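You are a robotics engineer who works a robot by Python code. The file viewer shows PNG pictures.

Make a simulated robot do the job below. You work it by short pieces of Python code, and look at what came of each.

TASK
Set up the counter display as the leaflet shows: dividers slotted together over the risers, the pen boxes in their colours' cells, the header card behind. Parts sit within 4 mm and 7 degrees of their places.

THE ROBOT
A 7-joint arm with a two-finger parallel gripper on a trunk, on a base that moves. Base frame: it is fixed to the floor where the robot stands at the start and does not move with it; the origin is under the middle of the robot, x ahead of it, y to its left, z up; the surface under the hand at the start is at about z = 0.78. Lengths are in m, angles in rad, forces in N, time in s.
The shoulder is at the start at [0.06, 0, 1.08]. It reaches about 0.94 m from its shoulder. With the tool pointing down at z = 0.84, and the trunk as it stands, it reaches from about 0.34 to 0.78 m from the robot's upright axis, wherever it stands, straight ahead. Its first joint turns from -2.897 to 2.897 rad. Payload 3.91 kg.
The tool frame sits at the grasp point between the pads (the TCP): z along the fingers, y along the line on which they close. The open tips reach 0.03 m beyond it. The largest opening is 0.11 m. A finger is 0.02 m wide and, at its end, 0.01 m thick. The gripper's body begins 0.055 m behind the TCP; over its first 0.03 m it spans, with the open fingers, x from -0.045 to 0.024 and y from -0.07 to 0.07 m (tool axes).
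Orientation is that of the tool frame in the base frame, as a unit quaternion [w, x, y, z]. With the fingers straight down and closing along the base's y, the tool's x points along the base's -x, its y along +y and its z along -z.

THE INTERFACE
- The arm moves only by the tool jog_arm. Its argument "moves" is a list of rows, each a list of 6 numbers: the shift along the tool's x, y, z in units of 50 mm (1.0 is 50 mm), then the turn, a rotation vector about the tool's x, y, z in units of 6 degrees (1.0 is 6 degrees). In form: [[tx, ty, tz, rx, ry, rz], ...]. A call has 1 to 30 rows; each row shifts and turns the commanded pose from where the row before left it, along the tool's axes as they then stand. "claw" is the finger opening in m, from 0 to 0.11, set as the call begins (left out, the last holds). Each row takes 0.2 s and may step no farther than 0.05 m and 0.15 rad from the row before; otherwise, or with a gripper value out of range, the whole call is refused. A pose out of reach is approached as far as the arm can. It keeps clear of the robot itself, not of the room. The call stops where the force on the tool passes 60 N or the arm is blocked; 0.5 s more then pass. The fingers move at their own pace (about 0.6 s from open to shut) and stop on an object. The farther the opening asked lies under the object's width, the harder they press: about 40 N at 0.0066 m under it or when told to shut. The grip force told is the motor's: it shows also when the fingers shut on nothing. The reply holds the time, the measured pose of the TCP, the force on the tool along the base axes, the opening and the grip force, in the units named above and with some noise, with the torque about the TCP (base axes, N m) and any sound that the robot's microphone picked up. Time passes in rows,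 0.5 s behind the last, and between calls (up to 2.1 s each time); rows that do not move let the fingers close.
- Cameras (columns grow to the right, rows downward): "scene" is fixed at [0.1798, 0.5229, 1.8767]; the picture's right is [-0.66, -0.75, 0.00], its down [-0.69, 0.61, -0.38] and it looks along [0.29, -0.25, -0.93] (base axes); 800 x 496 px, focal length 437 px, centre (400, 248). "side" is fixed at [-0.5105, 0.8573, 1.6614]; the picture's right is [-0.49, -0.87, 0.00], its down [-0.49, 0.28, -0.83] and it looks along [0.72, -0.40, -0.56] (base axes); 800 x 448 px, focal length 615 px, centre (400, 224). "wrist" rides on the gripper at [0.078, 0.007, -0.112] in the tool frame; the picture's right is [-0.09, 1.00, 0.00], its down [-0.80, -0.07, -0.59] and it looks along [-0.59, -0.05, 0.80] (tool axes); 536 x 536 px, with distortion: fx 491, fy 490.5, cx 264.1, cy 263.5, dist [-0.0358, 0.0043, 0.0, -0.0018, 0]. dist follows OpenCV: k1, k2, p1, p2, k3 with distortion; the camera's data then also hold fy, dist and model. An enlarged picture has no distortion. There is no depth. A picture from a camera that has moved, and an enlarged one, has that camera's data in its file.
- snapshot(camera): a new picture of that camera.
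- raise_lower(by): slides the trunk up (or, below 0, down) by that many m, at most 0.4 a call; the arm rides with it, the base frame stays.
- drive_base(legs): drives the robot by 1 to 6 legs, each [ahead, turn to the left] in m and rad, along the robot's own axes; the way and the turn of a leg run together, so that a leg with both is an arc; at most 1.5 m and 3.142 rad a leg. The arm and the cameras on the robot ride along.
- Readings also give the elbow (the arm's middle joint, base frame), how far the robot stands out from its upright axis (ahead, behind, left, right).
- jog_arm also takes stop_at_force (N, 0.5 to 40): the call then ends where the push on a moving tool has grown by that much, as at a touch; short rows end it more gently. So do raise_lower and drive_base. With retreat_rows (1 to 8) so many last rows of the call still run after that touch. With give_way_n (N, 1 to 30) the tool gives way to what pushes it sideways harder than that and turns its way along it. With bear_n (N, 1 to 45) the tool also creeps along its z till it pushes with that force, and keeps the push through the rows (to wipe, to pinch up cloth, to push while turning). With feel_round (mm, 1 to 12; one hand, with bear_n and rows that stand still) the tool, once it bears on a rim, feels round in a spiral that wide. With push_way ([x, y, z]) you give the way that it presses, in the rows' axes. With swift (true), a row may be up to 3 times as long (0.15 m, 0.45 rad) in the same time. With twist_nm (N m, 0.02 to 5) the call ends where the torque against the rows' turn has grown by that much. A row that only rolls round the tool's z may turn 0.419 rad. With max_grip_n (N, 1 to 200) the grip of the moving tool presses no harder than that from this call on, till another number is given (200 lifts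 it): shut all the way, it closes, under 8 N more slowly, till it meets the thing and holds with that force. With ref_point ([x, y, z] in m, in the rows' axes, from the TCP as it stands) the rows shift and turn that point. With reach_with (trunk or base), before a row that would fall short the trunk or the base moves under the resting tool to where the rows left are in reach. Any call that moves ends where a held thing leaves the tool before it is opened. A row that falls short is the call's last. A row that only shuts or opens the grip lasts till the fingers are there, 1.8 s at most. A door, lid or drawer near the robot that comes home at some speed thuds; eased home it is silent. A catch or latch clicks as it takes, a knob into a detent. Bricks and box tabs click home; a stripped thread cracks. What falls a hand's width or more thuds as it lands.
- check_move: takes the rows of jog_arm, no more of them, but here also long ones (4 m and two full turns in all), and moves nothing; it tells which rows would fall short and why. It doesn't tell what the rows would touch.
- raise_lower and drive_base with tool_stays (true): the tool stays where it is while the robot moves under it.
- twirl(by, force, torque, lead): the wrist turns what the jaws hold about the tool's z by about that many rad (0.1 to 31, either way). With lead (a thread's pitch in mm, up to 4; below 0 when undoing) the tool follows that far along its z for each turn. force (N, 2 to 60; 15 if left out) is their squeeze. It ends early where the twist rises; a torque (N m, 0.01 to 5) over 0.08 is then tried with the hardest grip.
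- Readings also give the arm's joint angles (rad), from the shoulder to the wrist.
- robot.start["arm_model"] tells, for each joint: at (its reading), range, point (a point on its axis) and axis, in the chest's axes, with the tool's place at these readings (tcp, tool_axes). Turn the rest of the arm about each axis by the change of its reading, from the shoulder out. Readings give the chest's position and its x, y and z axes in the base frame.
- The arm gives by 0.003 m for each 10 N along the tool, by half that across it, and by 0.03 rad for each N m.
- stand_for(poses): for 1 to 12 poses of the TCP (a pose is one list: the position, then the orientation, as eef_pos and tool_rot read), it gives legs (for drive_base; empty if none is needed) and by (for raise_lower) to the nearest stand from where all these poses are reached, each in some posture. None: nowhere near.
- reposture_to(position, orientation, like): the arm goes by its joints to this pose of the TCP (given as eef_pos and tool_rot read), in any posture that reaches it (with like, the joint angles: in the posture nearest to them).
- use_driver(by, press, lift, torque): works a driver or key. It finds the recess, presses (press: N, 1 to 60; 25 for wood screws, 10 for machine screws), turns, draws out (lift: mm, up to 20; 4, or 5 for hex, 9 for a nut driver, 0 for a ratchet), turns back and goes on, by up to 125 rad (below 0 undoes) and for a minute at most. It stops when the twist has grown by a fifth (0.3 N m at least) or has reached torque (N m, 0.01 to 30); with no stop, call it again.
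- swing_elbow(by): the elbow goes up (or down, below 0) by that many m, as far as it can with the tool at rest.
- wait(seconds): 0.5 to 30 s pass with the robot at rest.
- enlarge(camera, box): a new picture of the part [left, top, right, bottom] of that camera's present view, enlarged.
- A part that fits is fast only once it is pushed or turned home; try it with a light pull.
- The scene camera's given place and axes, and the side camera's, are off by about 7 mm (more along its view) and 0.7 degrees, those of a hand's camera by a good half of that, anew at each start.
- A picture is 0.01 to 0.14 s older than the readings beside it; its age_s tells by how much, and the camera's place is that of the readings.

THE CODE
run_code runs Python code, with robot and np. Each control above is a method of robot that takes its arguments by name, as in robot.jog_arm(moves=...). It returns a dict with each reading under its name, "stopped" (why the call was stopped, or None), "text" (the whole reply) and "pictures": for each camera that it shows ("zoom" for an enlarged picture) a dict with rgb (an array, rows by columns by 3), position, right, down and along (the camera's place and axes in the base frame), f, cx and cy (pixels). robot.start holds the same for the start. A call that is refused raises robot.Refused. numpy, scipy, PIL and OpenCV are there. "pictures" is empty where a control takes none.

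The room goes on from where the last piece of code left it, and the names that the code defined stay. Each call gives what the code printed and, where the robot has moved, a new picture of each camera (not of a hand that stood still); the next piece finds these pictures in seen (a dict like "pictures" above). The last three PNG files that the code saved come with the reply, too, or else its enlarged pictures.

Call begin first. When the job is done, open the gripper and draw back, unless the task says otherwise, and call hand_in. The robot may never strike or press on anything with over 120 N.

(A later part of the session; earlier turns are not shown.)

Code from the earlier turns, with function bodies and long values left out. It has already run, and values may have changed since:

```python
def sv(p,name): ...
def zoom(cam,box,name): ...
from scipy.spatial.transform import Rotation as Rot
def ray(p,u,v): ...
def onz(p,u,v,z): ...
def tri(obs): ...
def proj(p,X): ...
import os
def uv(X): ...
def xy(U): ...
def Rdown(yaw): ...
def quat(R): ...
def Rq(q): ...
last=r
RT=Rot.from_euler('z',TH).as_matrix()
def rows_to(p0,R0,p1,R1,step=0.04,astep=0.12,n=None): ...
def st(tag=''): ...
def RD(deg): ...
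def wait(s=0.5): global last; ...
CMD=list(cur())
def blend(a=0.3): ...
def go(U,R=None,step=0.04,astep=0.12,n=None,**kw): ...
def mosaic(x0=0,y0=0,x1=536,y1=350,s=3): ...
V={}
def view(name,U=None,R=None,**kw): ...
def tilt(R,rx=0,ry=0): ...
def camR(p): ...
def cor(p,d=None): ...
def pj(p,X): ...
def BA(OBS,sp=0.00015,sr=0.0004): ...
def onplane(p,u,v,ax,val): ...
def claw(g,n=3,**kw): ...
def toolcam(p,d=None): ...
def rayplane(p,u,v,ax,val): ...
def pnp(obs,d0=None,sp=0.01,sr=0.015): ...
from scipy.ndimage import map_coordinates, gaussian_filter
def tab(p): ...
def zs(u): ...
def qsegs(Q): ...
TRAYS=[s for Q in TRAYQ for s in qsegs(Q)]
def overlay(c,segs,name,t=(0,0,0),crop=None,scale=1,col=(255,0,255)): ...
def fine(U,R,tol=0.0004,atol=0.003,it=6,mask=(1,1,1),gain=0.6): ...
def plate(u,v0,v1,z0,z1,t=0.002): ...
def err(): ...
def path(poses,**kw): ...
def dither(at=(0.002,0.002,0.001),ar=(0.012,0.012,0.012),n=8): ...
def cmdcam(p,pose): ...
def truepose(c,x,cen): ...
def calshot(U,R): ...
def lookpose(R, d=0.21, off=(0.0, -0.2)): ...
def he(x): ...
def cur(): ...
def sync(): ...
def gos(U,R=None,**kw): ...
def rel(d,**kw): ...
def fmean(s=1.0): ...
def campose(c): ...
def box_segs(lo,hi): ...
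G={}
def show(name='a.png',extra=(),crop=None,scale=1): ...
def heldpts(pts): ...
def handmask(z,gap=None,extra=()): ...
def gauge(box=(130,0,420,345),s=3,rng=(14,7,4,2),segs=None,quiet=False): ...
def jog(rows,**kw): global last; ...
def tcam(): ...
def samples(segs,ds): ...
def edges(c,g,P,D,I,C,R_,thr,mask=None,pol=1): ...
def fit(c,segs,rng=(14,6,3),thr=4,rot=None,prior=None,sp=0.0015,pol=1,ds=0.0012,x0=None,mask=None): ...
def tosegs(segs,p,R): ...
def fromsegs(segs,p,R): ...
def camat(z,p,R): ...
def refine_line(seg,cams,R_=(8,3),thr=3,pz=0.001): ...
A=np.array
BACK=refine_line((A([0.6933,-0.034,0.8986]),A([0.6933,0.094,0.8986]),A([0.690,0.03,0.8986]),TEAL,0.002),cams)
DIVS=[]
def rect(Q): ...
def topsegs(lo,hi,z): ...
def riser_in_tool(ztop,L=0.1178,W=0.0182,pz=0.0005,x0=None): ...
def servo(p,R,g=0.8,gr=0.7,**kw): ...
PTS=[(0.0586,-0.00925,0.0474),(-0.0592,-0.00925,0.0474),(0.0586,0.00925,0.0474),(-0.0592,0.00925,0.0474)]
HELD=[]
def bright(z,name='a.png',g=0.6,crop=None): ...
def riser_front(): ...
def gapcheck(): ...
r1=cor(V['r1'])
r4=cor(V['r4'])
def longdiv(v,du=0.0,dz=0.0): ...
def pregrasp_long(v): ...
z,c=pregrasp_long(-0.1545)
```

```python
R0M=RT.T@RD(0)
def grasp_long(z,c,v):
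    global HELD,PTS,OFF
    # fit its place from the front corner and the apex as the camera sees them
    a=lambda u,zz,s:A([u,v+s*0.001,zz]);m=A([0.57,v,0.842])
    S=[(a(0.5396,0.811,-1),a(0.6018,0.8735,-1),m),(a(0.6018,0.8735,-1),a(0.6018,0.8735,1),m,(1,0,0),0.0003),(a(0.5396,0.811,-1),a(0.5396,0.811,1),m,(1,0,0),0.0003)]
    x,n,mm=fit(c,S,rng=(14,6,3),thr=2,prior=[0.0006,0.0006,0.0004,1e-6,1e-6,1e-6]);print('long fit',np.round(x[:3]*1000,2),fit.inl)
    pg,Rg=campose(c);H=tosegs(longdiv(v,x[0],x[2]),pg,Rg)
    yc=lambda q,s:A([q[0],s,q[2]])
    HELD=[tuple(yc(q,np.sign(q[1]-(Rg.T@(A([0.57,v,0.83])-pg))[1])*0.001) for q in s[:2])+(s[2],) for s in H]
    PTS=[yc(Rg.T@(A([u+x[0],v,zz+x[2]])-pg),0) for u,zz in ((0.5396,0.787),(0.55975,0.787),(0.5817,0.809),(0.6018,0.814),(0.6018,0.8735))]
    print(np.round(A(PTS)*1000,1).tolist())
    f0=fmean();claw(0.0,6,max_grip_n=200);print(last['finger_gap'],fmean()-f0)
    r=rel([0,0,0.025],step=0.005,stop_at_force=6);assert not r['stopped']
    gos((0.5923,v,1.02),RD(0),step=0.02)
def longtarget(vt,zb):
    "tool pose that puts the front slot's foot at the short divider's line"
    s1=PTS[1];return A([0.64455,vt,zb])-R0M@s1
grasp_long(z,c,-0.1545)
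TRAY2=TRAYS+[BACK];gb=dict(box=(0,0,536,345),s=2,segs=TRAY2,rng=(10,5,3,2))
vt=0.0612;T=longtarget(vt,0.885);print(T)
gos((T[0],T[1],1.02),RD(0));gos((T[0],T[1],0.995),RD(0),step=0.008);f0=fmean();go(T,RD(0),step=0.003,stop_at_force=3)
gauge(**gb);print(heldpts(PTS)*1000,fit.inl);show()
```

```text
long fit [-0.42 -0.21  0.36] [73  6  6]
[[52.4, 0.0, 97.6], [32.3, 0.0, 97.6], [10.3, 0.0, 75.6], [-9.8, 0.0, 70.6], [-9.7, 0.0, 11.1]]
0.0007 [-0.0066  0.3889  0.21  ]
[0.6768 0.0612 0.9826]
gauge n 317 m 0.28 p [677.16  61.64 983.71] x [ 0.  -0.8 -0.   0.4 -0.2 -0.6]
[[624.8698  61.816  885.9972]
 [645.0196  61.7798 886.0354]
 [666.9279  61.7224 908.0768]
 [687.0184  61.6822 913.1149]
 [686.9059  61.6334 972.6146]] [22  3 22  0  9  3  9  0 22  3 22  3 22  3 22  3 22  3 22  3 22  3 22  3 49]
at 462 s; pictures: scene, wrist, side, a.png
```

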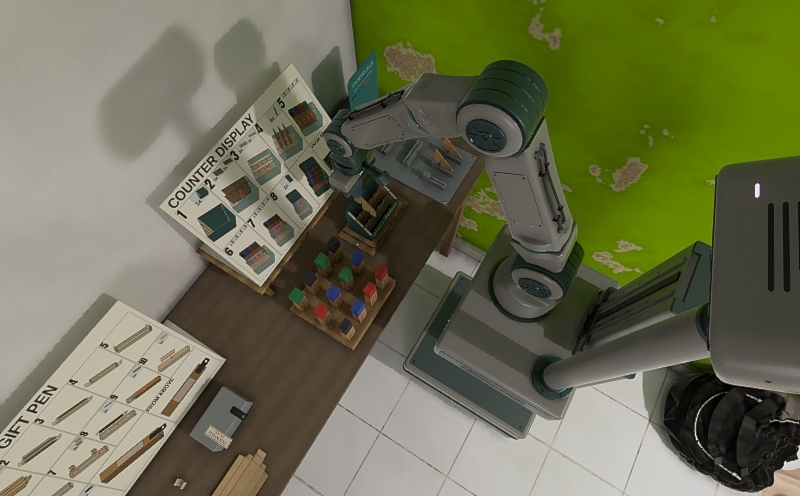

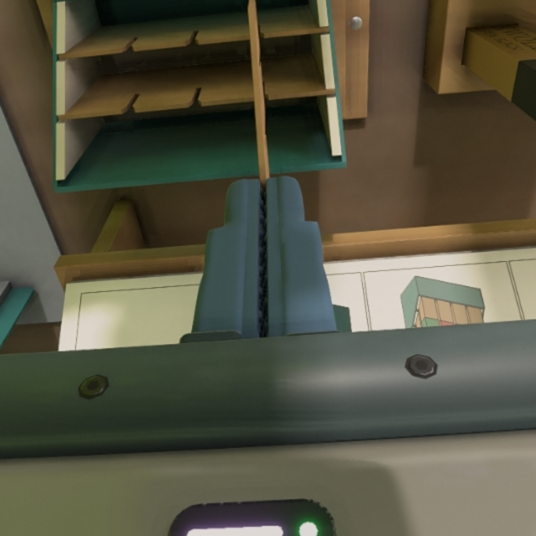

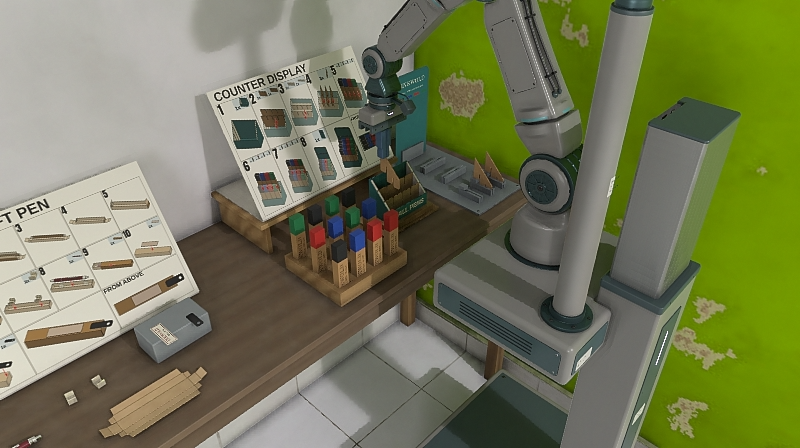

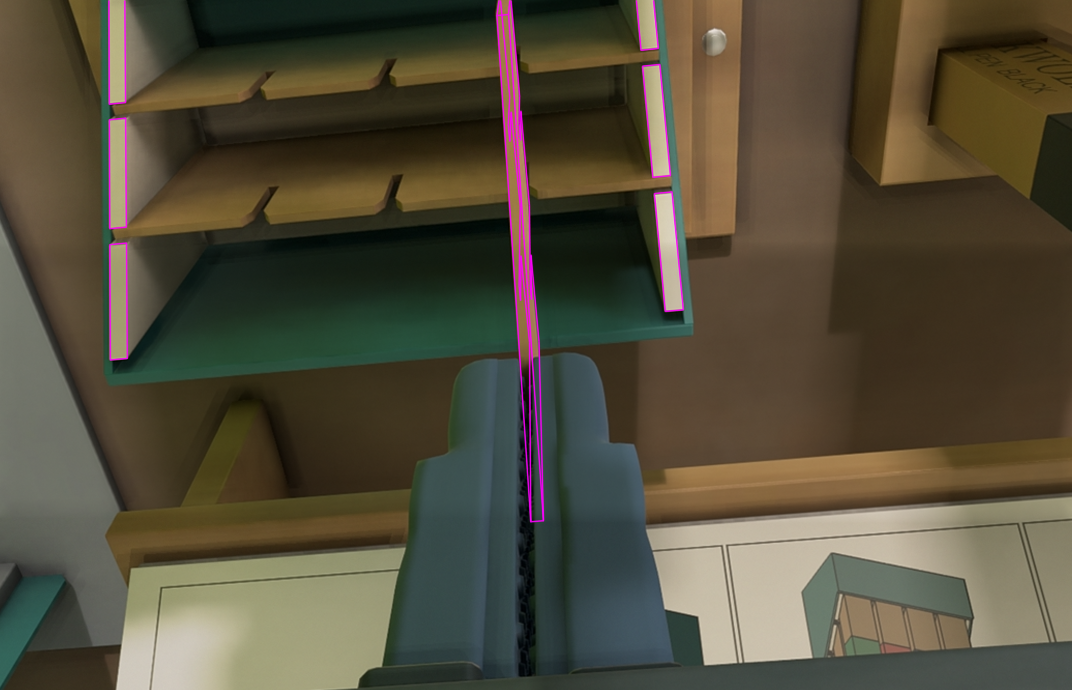

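```python
def insert_long(vt):
    for zb,stp in ((0.862,0.002),(0.839,0.0015)):
        T=longtarget(vt,zb)+[0.0001,0,0]
        r=servo(T,R0M,g=0.7,gr=0.5,step=stp,stop_at_force=3);gauge(**gb,quiet=True);print(np.round(heldpts(PTS)[:3]*1000,1).tolist(),fmean(0.6)-f0)
        if r['stopped']: return False
    r=rel([0,0,-0.023],step=0.001,stop_at_force=3);print(fmean(0.6)-f0)
    if not r['stopped']: r=rel([0,0,-0.009],step=0.0005,stop_at_force=3)
    gauge(**gb,quiet=True);print(np.round(heldpts(PTS)*1000,1).tolist(),fmean()-f0)
    return heldpts(PTS)[1][2]<0.8125
print(insert_long(vt));show(scale=0.7);zoom('side',[365,150,435,220],'b.png');
```

```text
servo [ -0.16  -0.31 -24.08] [-0.4  0.7  0.9]
[[624.6, 62.0, 860.4], [644.7, 61.9, 860.5], [666.6, 61.9, 882.6]] [-0.2537  0.0253  0.18  ]
  servo [  0.24  -0.5  -21.64] [0.4 2.1 1.5]
[[624.2, 62.3, 839.7], [644.3, 62.2, 839.7], [666.2, 62.2, 861.8]] [-0.0747 -0.1759 -0.01  ]
[-0.1483 -0.1429 -0.06  ]
STOPPED: stopped in row 13: the force on the tool changed by as much as was asked; the commanded pose now lies on the r
[[624.3, 61.9, 810.7], [644.4, 61.9, 810.8], [666.4, 61.8, 832.8], [686.4, 61.8, 837.8], [686.4, 61.8, 897.3]] [ 0.3236 -0.0362  1.32  ]
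True
at 482 s; pictures: scene, wrist, side, a.png, b.png
```

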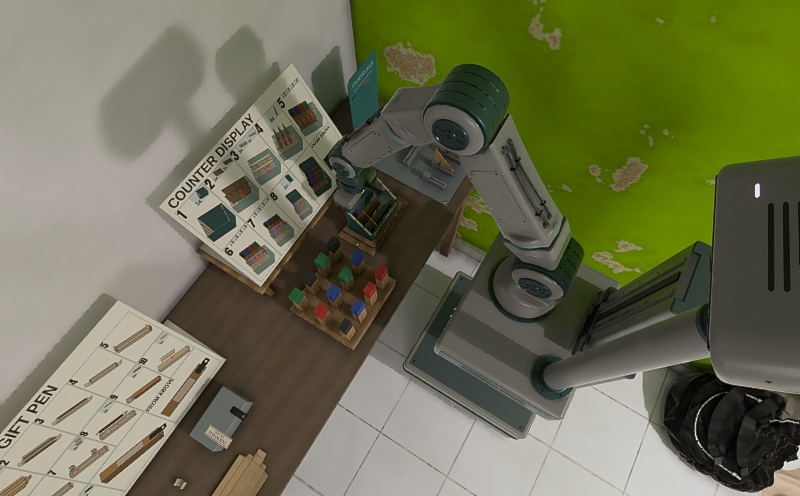

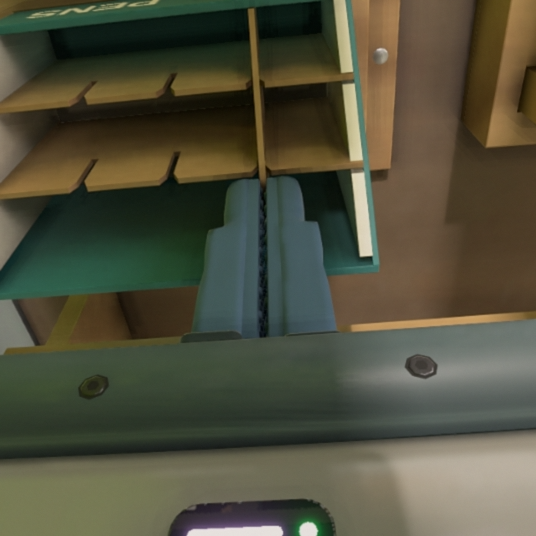

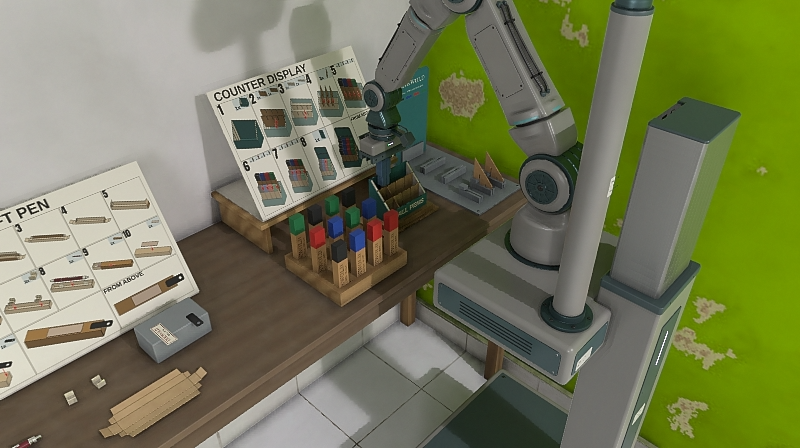

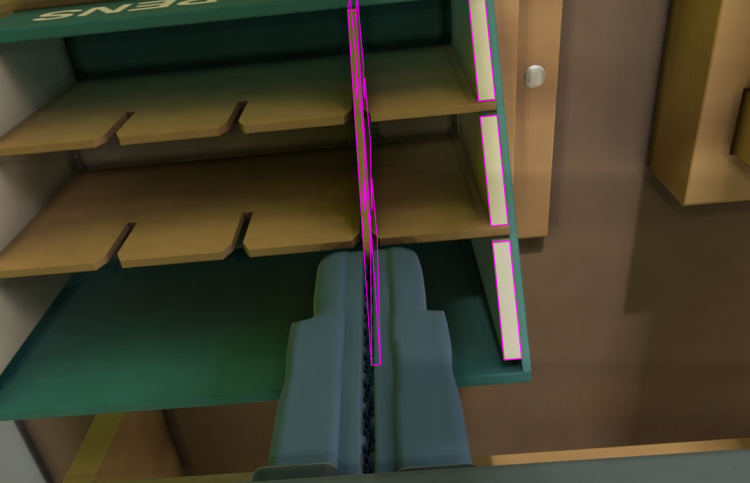

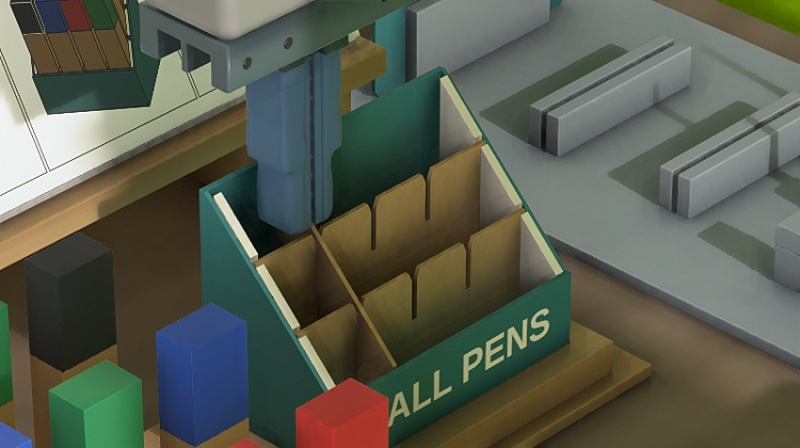

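```python
def release_up(g=0.008,dz=0.04):
    global HELD
    claw(g,4);HELD=[];r=rel([0,0,dz],step=0.008,stop_at_force=4);sync();return r
release_up();gos((0.66,0.04,0.99),RD(0));gos((0.5923,-0.2045,0.99),RD(0))
z,c=pregrasp_long(-0.2045);grasp_long(z,c,-0.2045)
vt=0.0309;T=longtarget(vt,0.885)
gos((T[0],T[1],1.02),RD(0));gos((T[0],T[1],0.995),RD(0),step=0.008);f0=fmean();go(T,RD(0),step=0.003,stop_at_force=3)
gauge(**gb);print(heldpts(PTS)*1000);show('b.png',scale=0.7)
```

```text
U [ 0.5917 -0.2034  0.8851] yaw 0.02 z [ 0.0006  0.004  -1.    ] F [-0.1035  0.3454  0.1   ] gap 0.0159 grip 0.1
long fit [ 0.18 -0.15  0.28] [72  6  6]
[[52.3, 0.0, 97.0], [32.2, 0.0, 97.0], [10.2, 0.0, 75.0], [-9.9, 0.0, 70.1], [-10.0, 0.0, 10.6]]
0.001 [ 0.2106 -0.5768  0.44  ]
gauge n 305 m 0.25 p [676.54  31.04 982.56] x [-0.2  0.4  0.1  0.4 -0.3 -0.4]
[[624.3553  31.2866 885.5393]
 [644.5052  31.26   885.5298]
 [666.4655  31.1898 907.5193]
 [686.5679  31.1539 912.5098]
 [686.5958  31.0424 972.0096]]
at 506 s; pictures: scene, wrist, side, a.png, b.png
```

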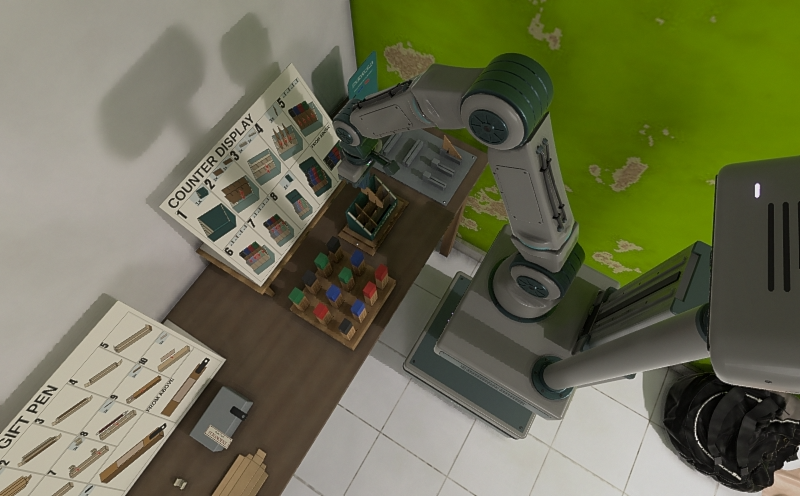

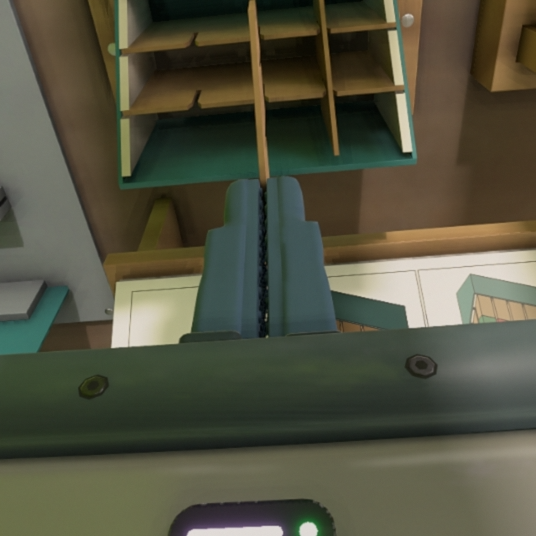

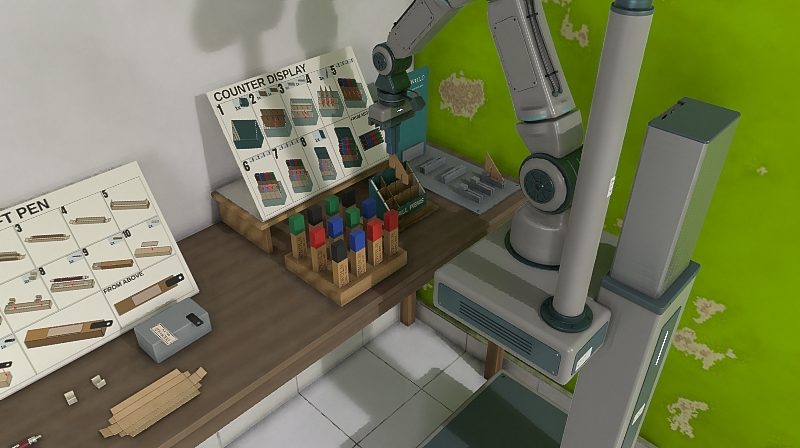

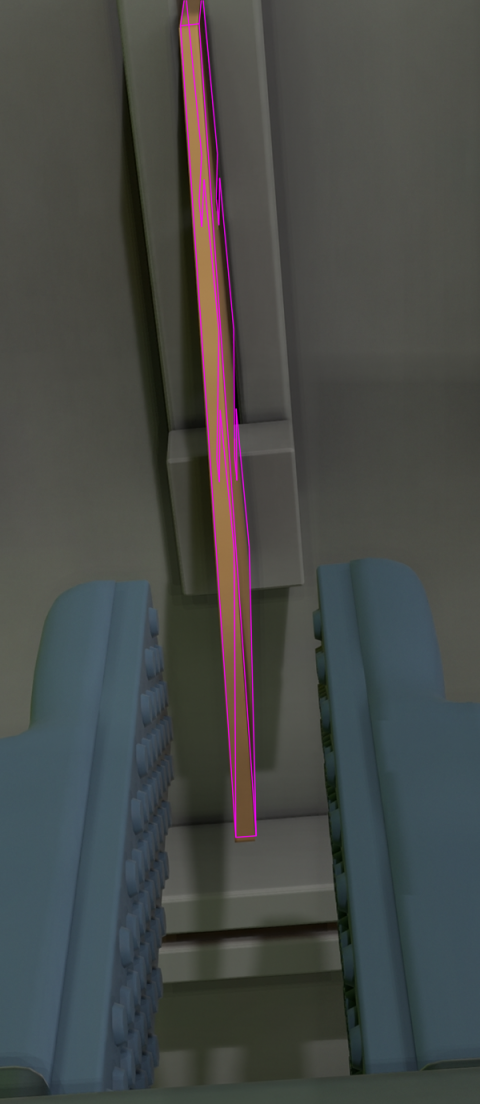

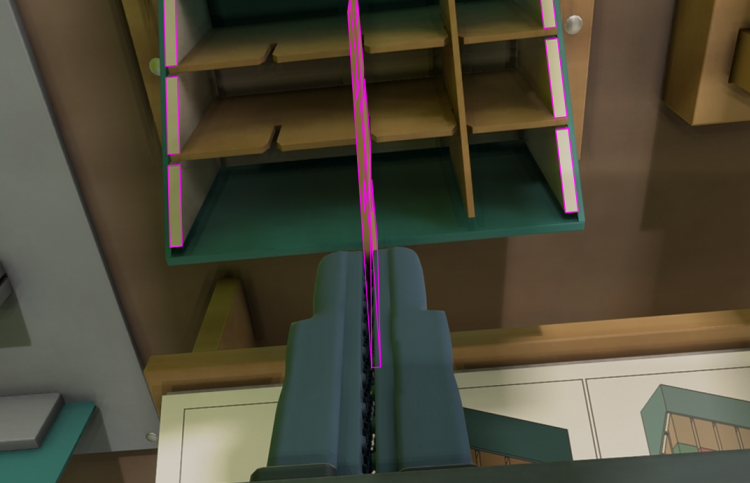

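```python
ok=insert_long(vt);print(ok);show('a.png',scale=0.6)
if ok:
    release_up();gos((0.66,0.02,0.99),RD(0));gos((0.5923,-0.2544,0.99),RD(0))
    z,c=pregrasp_long(-0.2544);grasp_long(z,c,-0.2544);os.remove('a.png')
    vt=0.0003;T=longtarget(vt,0.885)
    gos((T[0],T[1],1.02),RD(0));gos((T[0],T[1],0.995),RD(0),step=0.008);f0=fmean();go(T,RD(0),step=0.003,stop_at_force=3)
    gauge(**gb);print(heldpts(PTS)*1000);show('b.png',scale=0.7)
```

```text
servo [  0.2   -0.1  -23.58] [-0.9  0.7  0.7]
[[624.3, 31.5, 861.1], [644.4, 31.5, 861.1], [666.3, 31.4, 883.1]] [0.11   0.1546 0.07  ]
  servo [  0.39  -0.17 -22.2 ] [-1.7  1.7 -0.2]
[[623.3, 30.7, 839.6], [643.4, 30.7, 839.4], [665.6, 30.7, 861.2]] [ 0.3639 -0.0067  0.09  ]
[ 0.246  -0.2216  0.29  ]
STOPPED: stopped in row 10: the force on the tool changed by as much as was asked; the commanded pose now lies on the r
[[623.9, 30.5, 811.0], [644.0, 30.5, 810.9], [666.1, 30.6, 832.7], [686.2, 30.6, 837.6], [686.6, 30.8, 897.1]] [ 0.0919 -0.0072  0.97  ]
True
 U [ 0.5914 -0.254   0.8844] yaw 0.02 z [-0.0003 -0.002  -1.    ] F [ 0.3825 -0.1169  0.1   ] gap 0.0157 grip 0.1
long fit [-0.21 -0.36  0.56] [72  6  6]
[[52.0, 0.0, 97.6], [31.8, 0.0, 97.6], [9.9, 0.0, 75.6], [-10.2, 0.0, 70.5], [-10.1, 0.0, 11.0]]
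0.0011 [ 0.1886 -0.2041  0.46  ]
gauge n 295 m 0.28 p [676.19   0.42 983.13] x [ 0.1  0.2 -0.7  0.7 -0.1 -1. ]
[[624.1353   0.3936 885.5599]
 [644.2853   0.409  885.5661]
 [666.2285   0.4237 907.5728]
 [686.3269   0.4386 912.579 ]
 [686.3086   0.433  972.0788]]
at 548 s; pictures: scene, wrist, side, b.png
```

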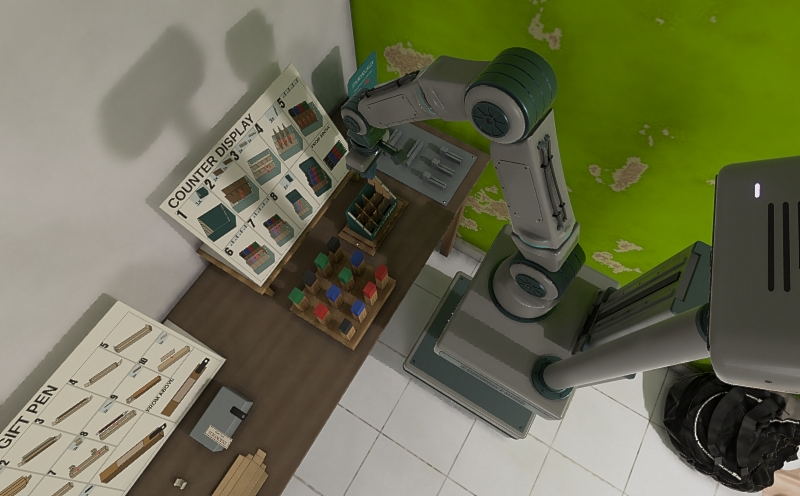

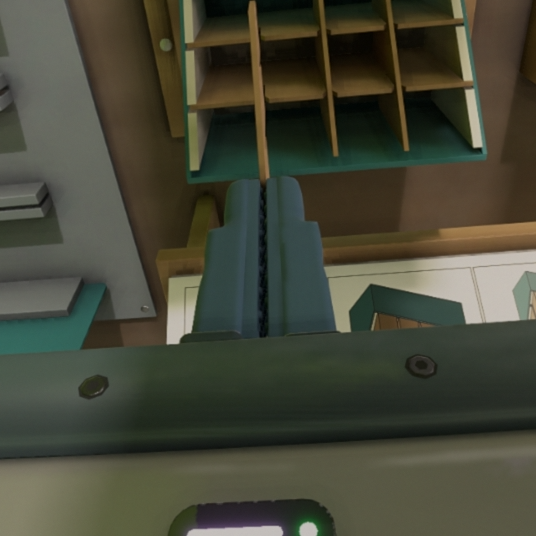

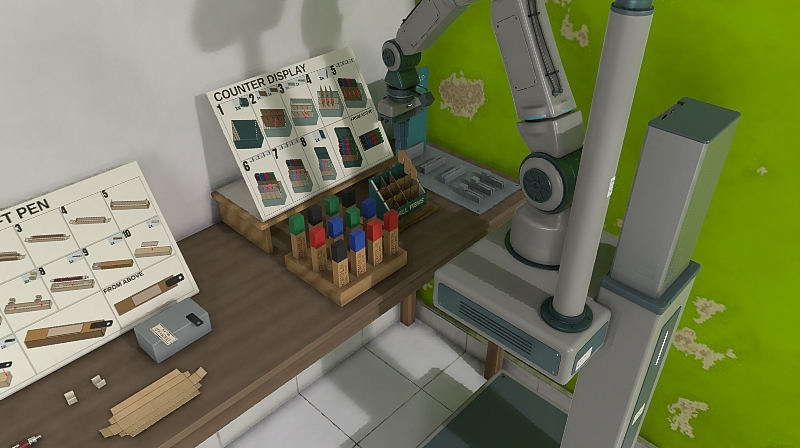

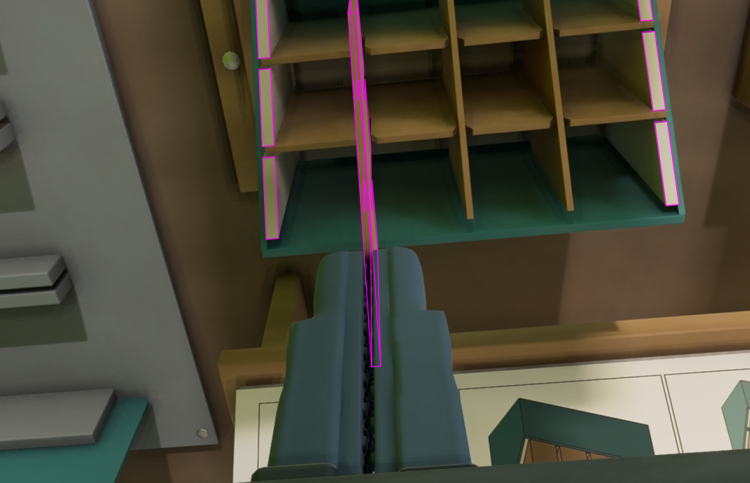

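```python
def servo(p,R,g=0.8,gr=0.7,db=0.004,**kw):
    dp=np.array(p)-G['p'];dp[:2]*=g;dr=Rot.from_matrix(R@G['R'].T).as_rotvec();dr=dr*gr*(abs(dr)>db)
    return go(uv(CMD[0])+dp,Rot.from_rotvec(RT@dr).as_matrix()@CMD[1],**kw)
ok=insert_long(vt);print(ok)
if ok:
    release_up();gos((0.65,0.03,0.975),tilt(RD(0),0,12),claw=0.11);gauge(box=(90,30,440,345),segs=TRAY2);bright(G['z'],g=0.7);GRID=tcam()
    gos((0.60,0.1,1.06),RD(0));view('p0',(0.555,0.27,1.05),RD(0));sv(V['p0'],'b.png')
    view('p1',(0.585,0.335,1.04),RD(-90));sv(V['p1'],'c.png')
```

```text
[[623.9, 0.9, 861.5], [644.1, 0.9, 861.5], [666.0, 1.0, 883.5]] [ 0.1556 -0.2776  0.23  ]
[[624.6, 1.0, 838.9], [644.8, 1.1, 838.9], [666.7, 1.1, 860.9]] [0.1177 0.3509 0.34  ]
[-0.4657  0.1528 -0.2   ]
STOPPED: stopped in row 12: the force on the tool changed by as much as was asked; the commanded pose now lies on the r
[[624.5, 0.7, 810.7], [644.7, 0.7, 810.7], [666.6, 0.8, 832.7], [686.7, 0.8, 837.7], [686.7, 0.8, 897.2]] [-0.1278 -0.076   0.51  ]
True
gauge n 362 m 0.49 p [649.91  29.88 976.56] x [-1.6  1.7 -0.7 -0.1  0.   0.6]
p0 U [0.5532 0.2707 1.0486] yaw 0.02 z [-0.002   0.0003 -1.    ] F [-0.279  -0.2284 -0.6   ] gap 0.11 grip 0.0
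p1 U [0.5856 0.3367 1.0396] yaw -89.59 z [ 0.  0. -1.] F [-0.4118  0.0213  0.    ] gap 0.11 grip 0.1
at 580 s; pictures: scene, wrist, side, a.png, b.png, c.png
```

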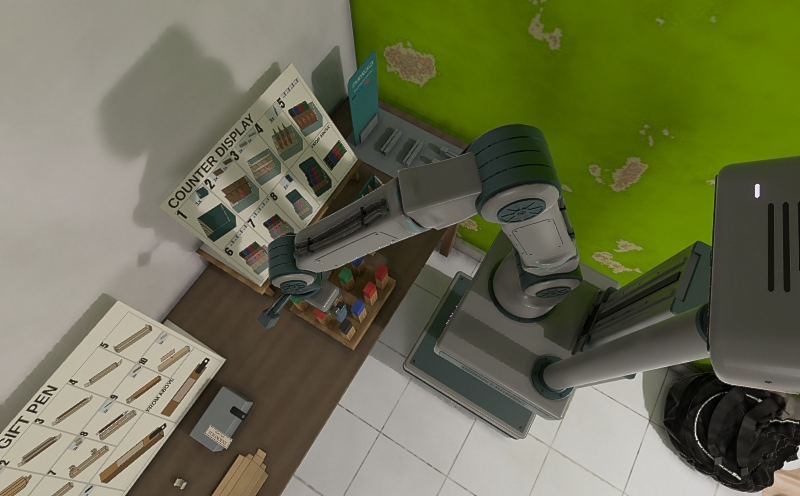

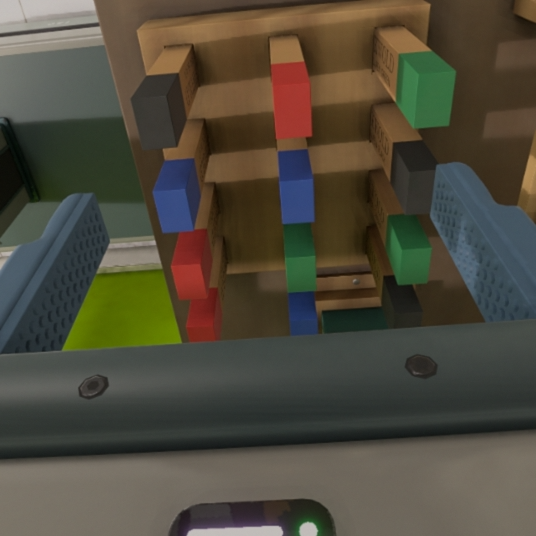

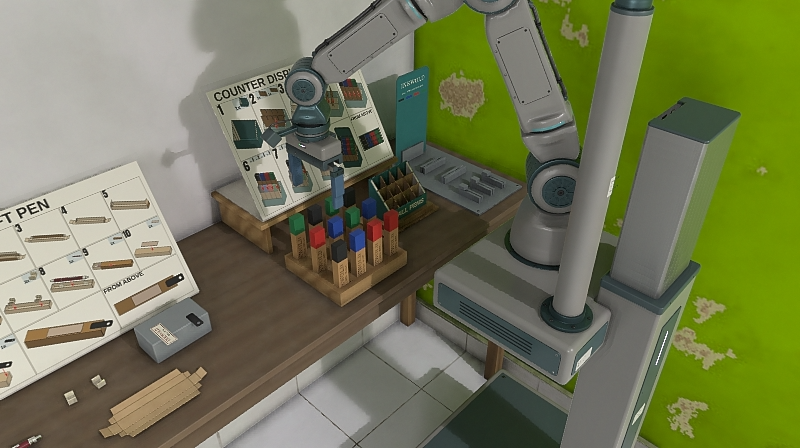

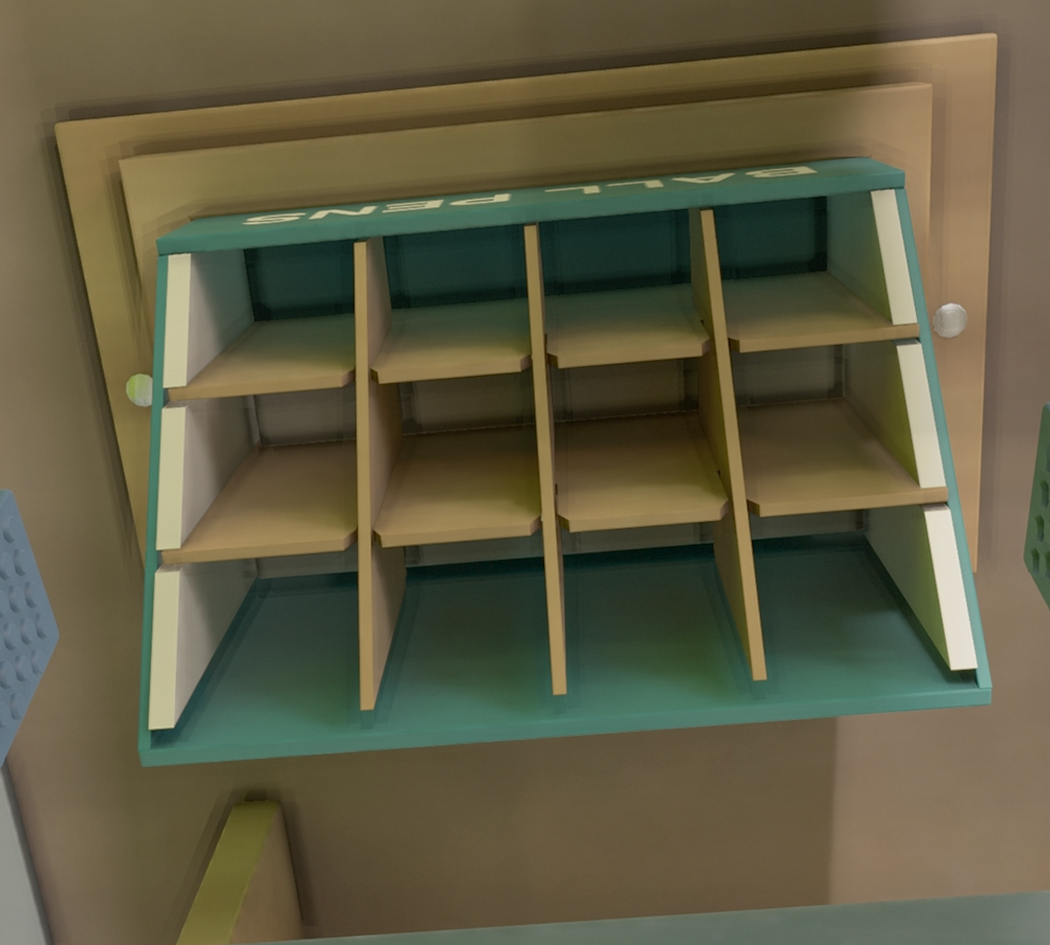

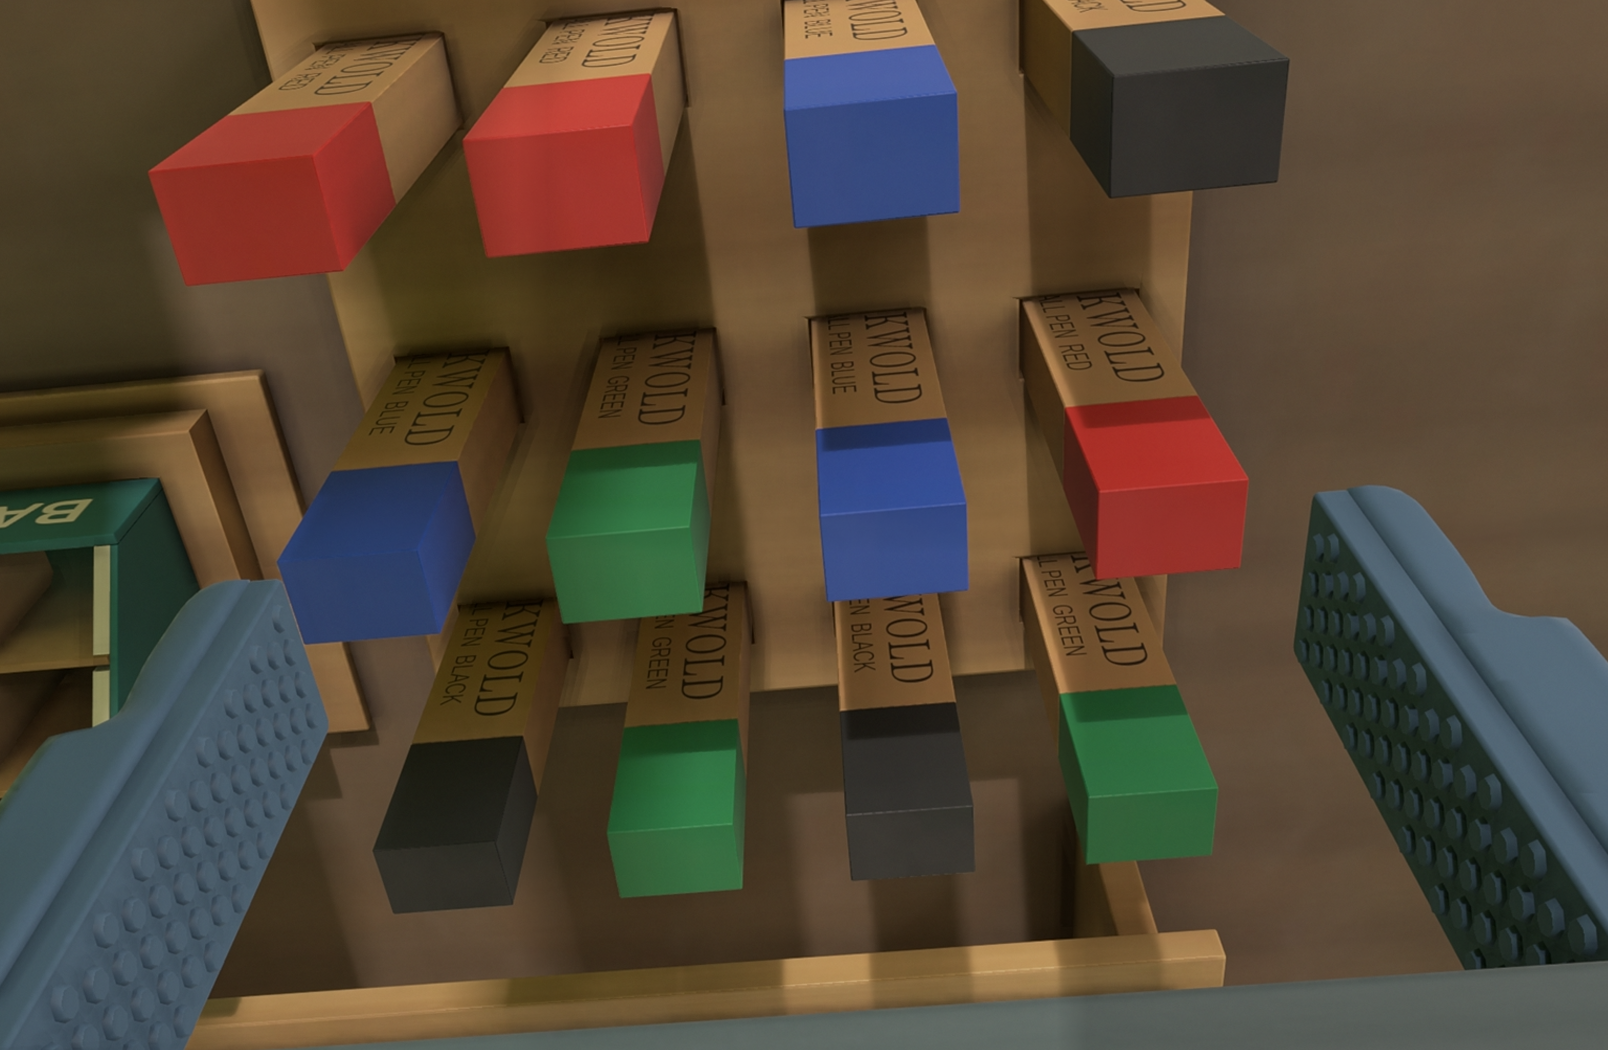

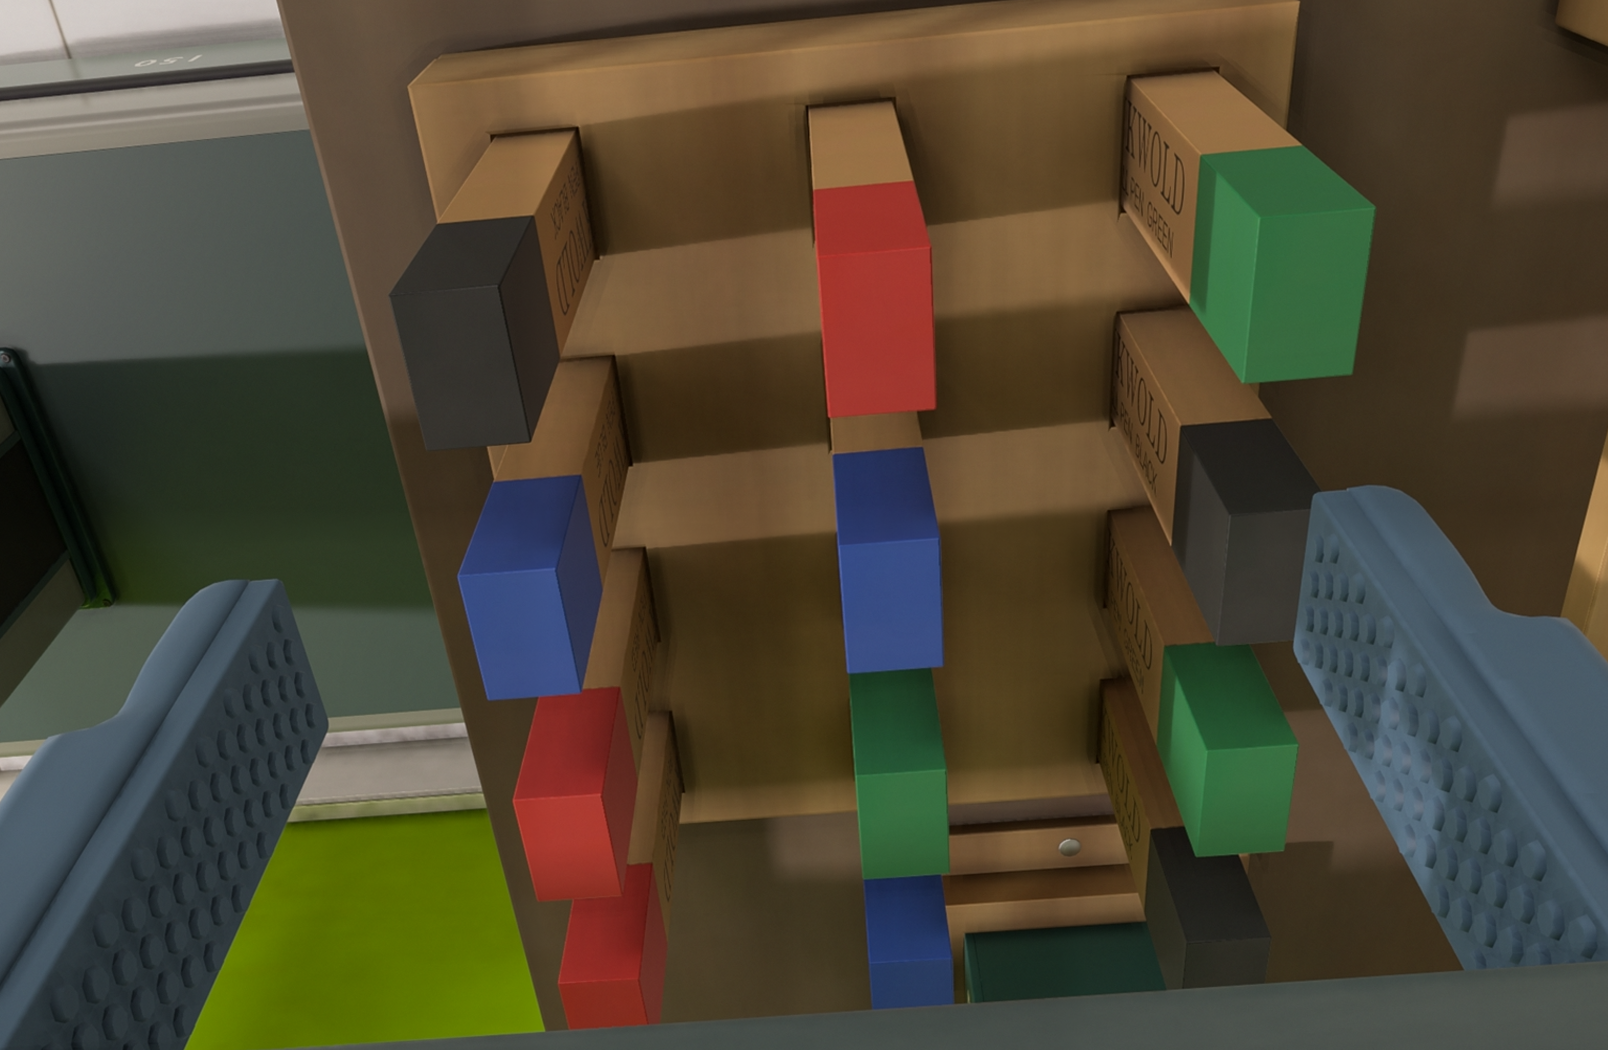

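```python
p0=cor(V['p0']);p1=cor(V['p1'])
T0={(0,0):[(150,172),(314,156),(342,271),(187,285)],(0,1):[(464,141),(633,125),(648,241),(489,257)],(0,2):[(784,110),(956,92),(958,212),(795,228)],(0,3):[(1112,77),(1289,59),(1277,181),(1112,198)],
(1,0):[(279,557),(417,544),(440,632),(305,643)],(1,1):[(548,540),(690,527),(702,612),(564,623)],(1,2):[(821,515),(966,502),(967,590),(828,601)],(1,3):[(1099,491),(1247,478),(1241,566),(1096,578)],
(2,0):[(374,852),(497,842),(513,903),(393,913)],(2,1):[(608,833),(734,824),(742,888),(620,897)],(2,2):[(846,815),(972,806),(974,871),(852,881)],(2,3):[(1088,796),(1217,787),(1213,854),(1087,864)]}
T1={(0,3):[(426,449),(391,296),(498,285),(530,441)],(0,2):[(487,699),(458,576),(555,568),(580,693)],(0,1):[(538,901),(514,800),(603,794),(622,896)],(1,3):[(829,417),(821,254),(930,245),(935,408)],(1,2):[(847,672),(839,545),(938,538),(942,666)],(1,1):[(862,878),(856,774),(945,768),(948,874)],(2,3):[(1244,383),(1260,217),(1375,206),(1353,374)],(2,1):[(1196,856),(1205,750),(1297,744),(1283,851)]}
COL={(0,0):'red',(0,1):'red',(0,2):'blue',(0,3):'black',(1,0):'blue',(1,1):'green',(1,2):'blue',(1,3):'red',(2,0):'black',(2,1):'green',(2,2):'black',(2,3):'green'}
zz=[]
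for k in T1:
    Q=np.array([uv(tri([(p0,*a),(p1,*b)])[0]) for a,b in zip(T0[k],T1[k])]);zz.append(Q[:,2].mean());print(k,np.round(Q.mean(0)*1000,1),np.round((Q[1]-Q[0]+Q[2]-Q[3])*500,1),np.round((Q[3]-Q[0]+Q[2]-Q[1])*500,1))
ZP=np.mean(zz);PEN={}
for k in T0:
    Q=np.array([onplane(p0,*a,2,ZP) for a in T0[k]]);PEN[k]=Q.mean(0);print(k,COL[k],np.round(Q.mean(0)*1000,1),np.round((Q[1]-Q[0]+Q[2]-Q[3])*500,1),np.round((Q[3]-Q[0]+Q[2]-Q[1])*500,1))
print('holder top',uv(tri([(p0,1020,298),(p1,806,106)])[0]),uv(tri([(p0,1139,288),(p1,806,106)])[0]))
print('cap bottom',uv(tri([(p0,1198,396),(p1,813,190)])[0]))
for px in [(360,243),(367,709),(530,226),(560,694),(707,210),(759,680)]:
    print(np.round(rayplane(GRID,*px,2,0.835 if px[1]<300 else 0.8972)*1000,1))
print('front wall inner',[np.round(rayplane(GRID,*px,2,0.8343)*1000,1) for px in [(200,252),(860,192)]])
```

```text
(0, 3) [530.1 335.6 918.9] [ 0.  26.1 -0.1] [17.6  0.3  0.3]
(0, 2) [530.  285.5 919.2] [ 0.  26.2 -0.3] [17.6 -0.   0. ]
(0, 1) [530.2 235.6 919.4] [ 0.1 26.1 -0.5] [17.7 -0.1 -0.1]
(1, 3) [598.3 335.8 918.5] [ 0.2 26.5 -0.5] [17.4  0.1  0.4]
(1, 2) [598.2 285.6 919.1] [ 0.1 26.1 -0.4] [17.6 -0.1  0.2]
(1, 1) [598.2 235.8 919.4] [ 0.2 26.1 -0.8] [17.5 -0.2  0. ]
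(2, 3) [666.6 335.8 918.8] [-0.1 26.5 -0. ] [17.4  0.3  0.7]
(2, 1) [666.3 235.7 919.3] [-0.3 26.6  0.2] [17.7 -0.3 -0.2]
(0, 0) red [530.  185.6 919.1] [ 0.  26.1  0. ] [17.6 -0.2  0. ]
(0, 1) red [530.  235.8 919.1] [-0.  26.2  0. ] [17.6 -0.1  0. ]
(0, 2) blue [529.9 285.6 919.1] [-0.1 26.2  0. ] [17.6  0.   0. ]
(0, 3) black [529.9 335.7 919.1] [-0.2 26.1  0. ] [17.6  0.3  0. ]
(1, 0) blue [597.5 185.8 919.1] [-0.2 26.   0. ] [18.4 -0.2  0. ]
(1, 1) green [598.2 235.8 919.1] [-0.1 26.2  0. ] [17.5 -0.1  0. ]
(1, 2) blue [597.9 285.8 919.1] [-0.1 26.1  0. ] [17.7 -0.1  0. ]
(1, 3) red [597.7 335.8 919.1] [-0.1 26.4  0. ] [17.5  0.3  0. ]
(2, 0) black [666.2 185.8 919.1] [-0.3 26.5  0. ] [17.  -0.1  0. ]
(2, 1) green [666.2 235.8 919.1] [-0.  26.5  0. ] [17.5 -0.3  0. ]
(2, 2) black [666.1 285.8 919.1] [-0.2 26.1  0. ] [17.6  0.1  0. ]
(2, 3) green [665.9 335.9 919.1] [-0.1 26.4  0. ] [17.9  0.4  0. ]
holder top [0.5953 0.3338 0.7711] [0.5887 0.3496 0.8137]
cap bottom [0.5893 0.3488 0.8794]
[624.7   0.7 835. ]
[687.1   0.7 897.2]
[624.4  30.8 835. ]
[686.9  30.8 897.2]
[624.4  61.8 835. ]
[687.1  61.4 897.2]
front wall inner [array([623.8, -28. , 834.3]), array([623.8,  88.5, 834.3])]
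at 580 s; pictures: none, as the robot has not moved
```

```python
for k in PEN: PEN[k]=A([(0.5300,0.5980,0.6661)[k[0]],0.1857+0.05*k[1],0.9191])
BW,BD=0.0262,0.0176
CAPW={'red':(1,-0.7,-0.3),'green':(-1,1,0),'blue':(-0.7,-0.3,1),'black':(-1,0,0)}
LONGS=[]
for v in (0.0007,0.0308,0.0616):
    for sg in (-1,1):
        LONGS.append((A([0.626,v+sg*0.001,0.8364]),A([0.686,v+sg*0.001,0.8963]),A([0.656,v,0.866]),(1,0,0),0.0015))
def pen_pre(k):
    P=PEN[k];zc=max(uv(CMD[0])[2],1.0)
    gos((P[0],P[1],zc),RD(-90),claw=0.032);gos((P[0],P[1],0.985),RD(-90),step=0.03);gos((P[0],P[1],0.958),RD(-90),step=0.01)
    r=go((P[0],P[1],0.9331),RD(-90),step=0.005,stop_at_force=4);assert not r['stopped'];wait(0.6)
def pen_top(col,zt=0.014,x0=None,name=None):
    z=mosaic(190,160,340,320,s=3);tc=toolcam(z);S=topsegs((-BW/2,-BD/2),(BW/2,BD/2),zt);w=CAPW[col]
    S=[S[0]+(w,0.001),S[2]+(w,0.001),S[3]+(w,0.0008)]
    x,n,m=fit(tc,S,rng=(20,10,4,2),thr=1.2,rot=(0,0,zt),prior=[0.002,0.002,0.0005,1e-4,1e-4,0.01],mask=handmask(z),x0=x0)
    print('top',np.round(x*1000,2),fit.inl,round(m,2))
    if name: overlay(tc,fromsegs(S,x[:3],np.eye(3)),name)
    return x
pen_pre((1,1));st();x=pen_top('green',name='a.png');print(campose(tab(cor(mosaic(200,200,300,300))))[0])
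f0=fmean();claw(0.0,9,max_grip_n=15);st();print(fmean()-f0)
r=rel([0,0,0.04],step=0.005,stop_at_force=5);print(fmean()-f0)
gos((PEN[1,1][0],PEN[1,1][1],1.09),RD(-90),step=0.02);gos((0.59,0.10,1.09),RD(-90),step=0.02);wait(0.6)
z=mosaic(190,60,340,320,s=4);sv(z,'b.png');Z=zoom('side',[330,60,430,190],'c.png')
```

```text
U [0.5983 0.2362 0.9336] yaw -90.01 z [ 0.0012 -0.0016 -1.    ] F [0.4544 0.8022 0.    ] gap 0.0324 grip 0.1
top [-1.55  0.44 -0.96  0.   -0.   -0.19] [26 26 22] 0.97
[0.5981 0.2362 0.9325]
 U [0.5983 0.2374 0.9334] yaw -90.01 z [ 0.0008 -0.0044 -1.    ] F [ 0.1328 -0.2497 -0.1   ] gap 0.017 grip 11.5
[0.2325 0.3158 0.44  ]
[ 0.207   0.1981 -0.48  ]
at 598 s; pictures: scene, wrist, side, a.png, b.png, c.png
```

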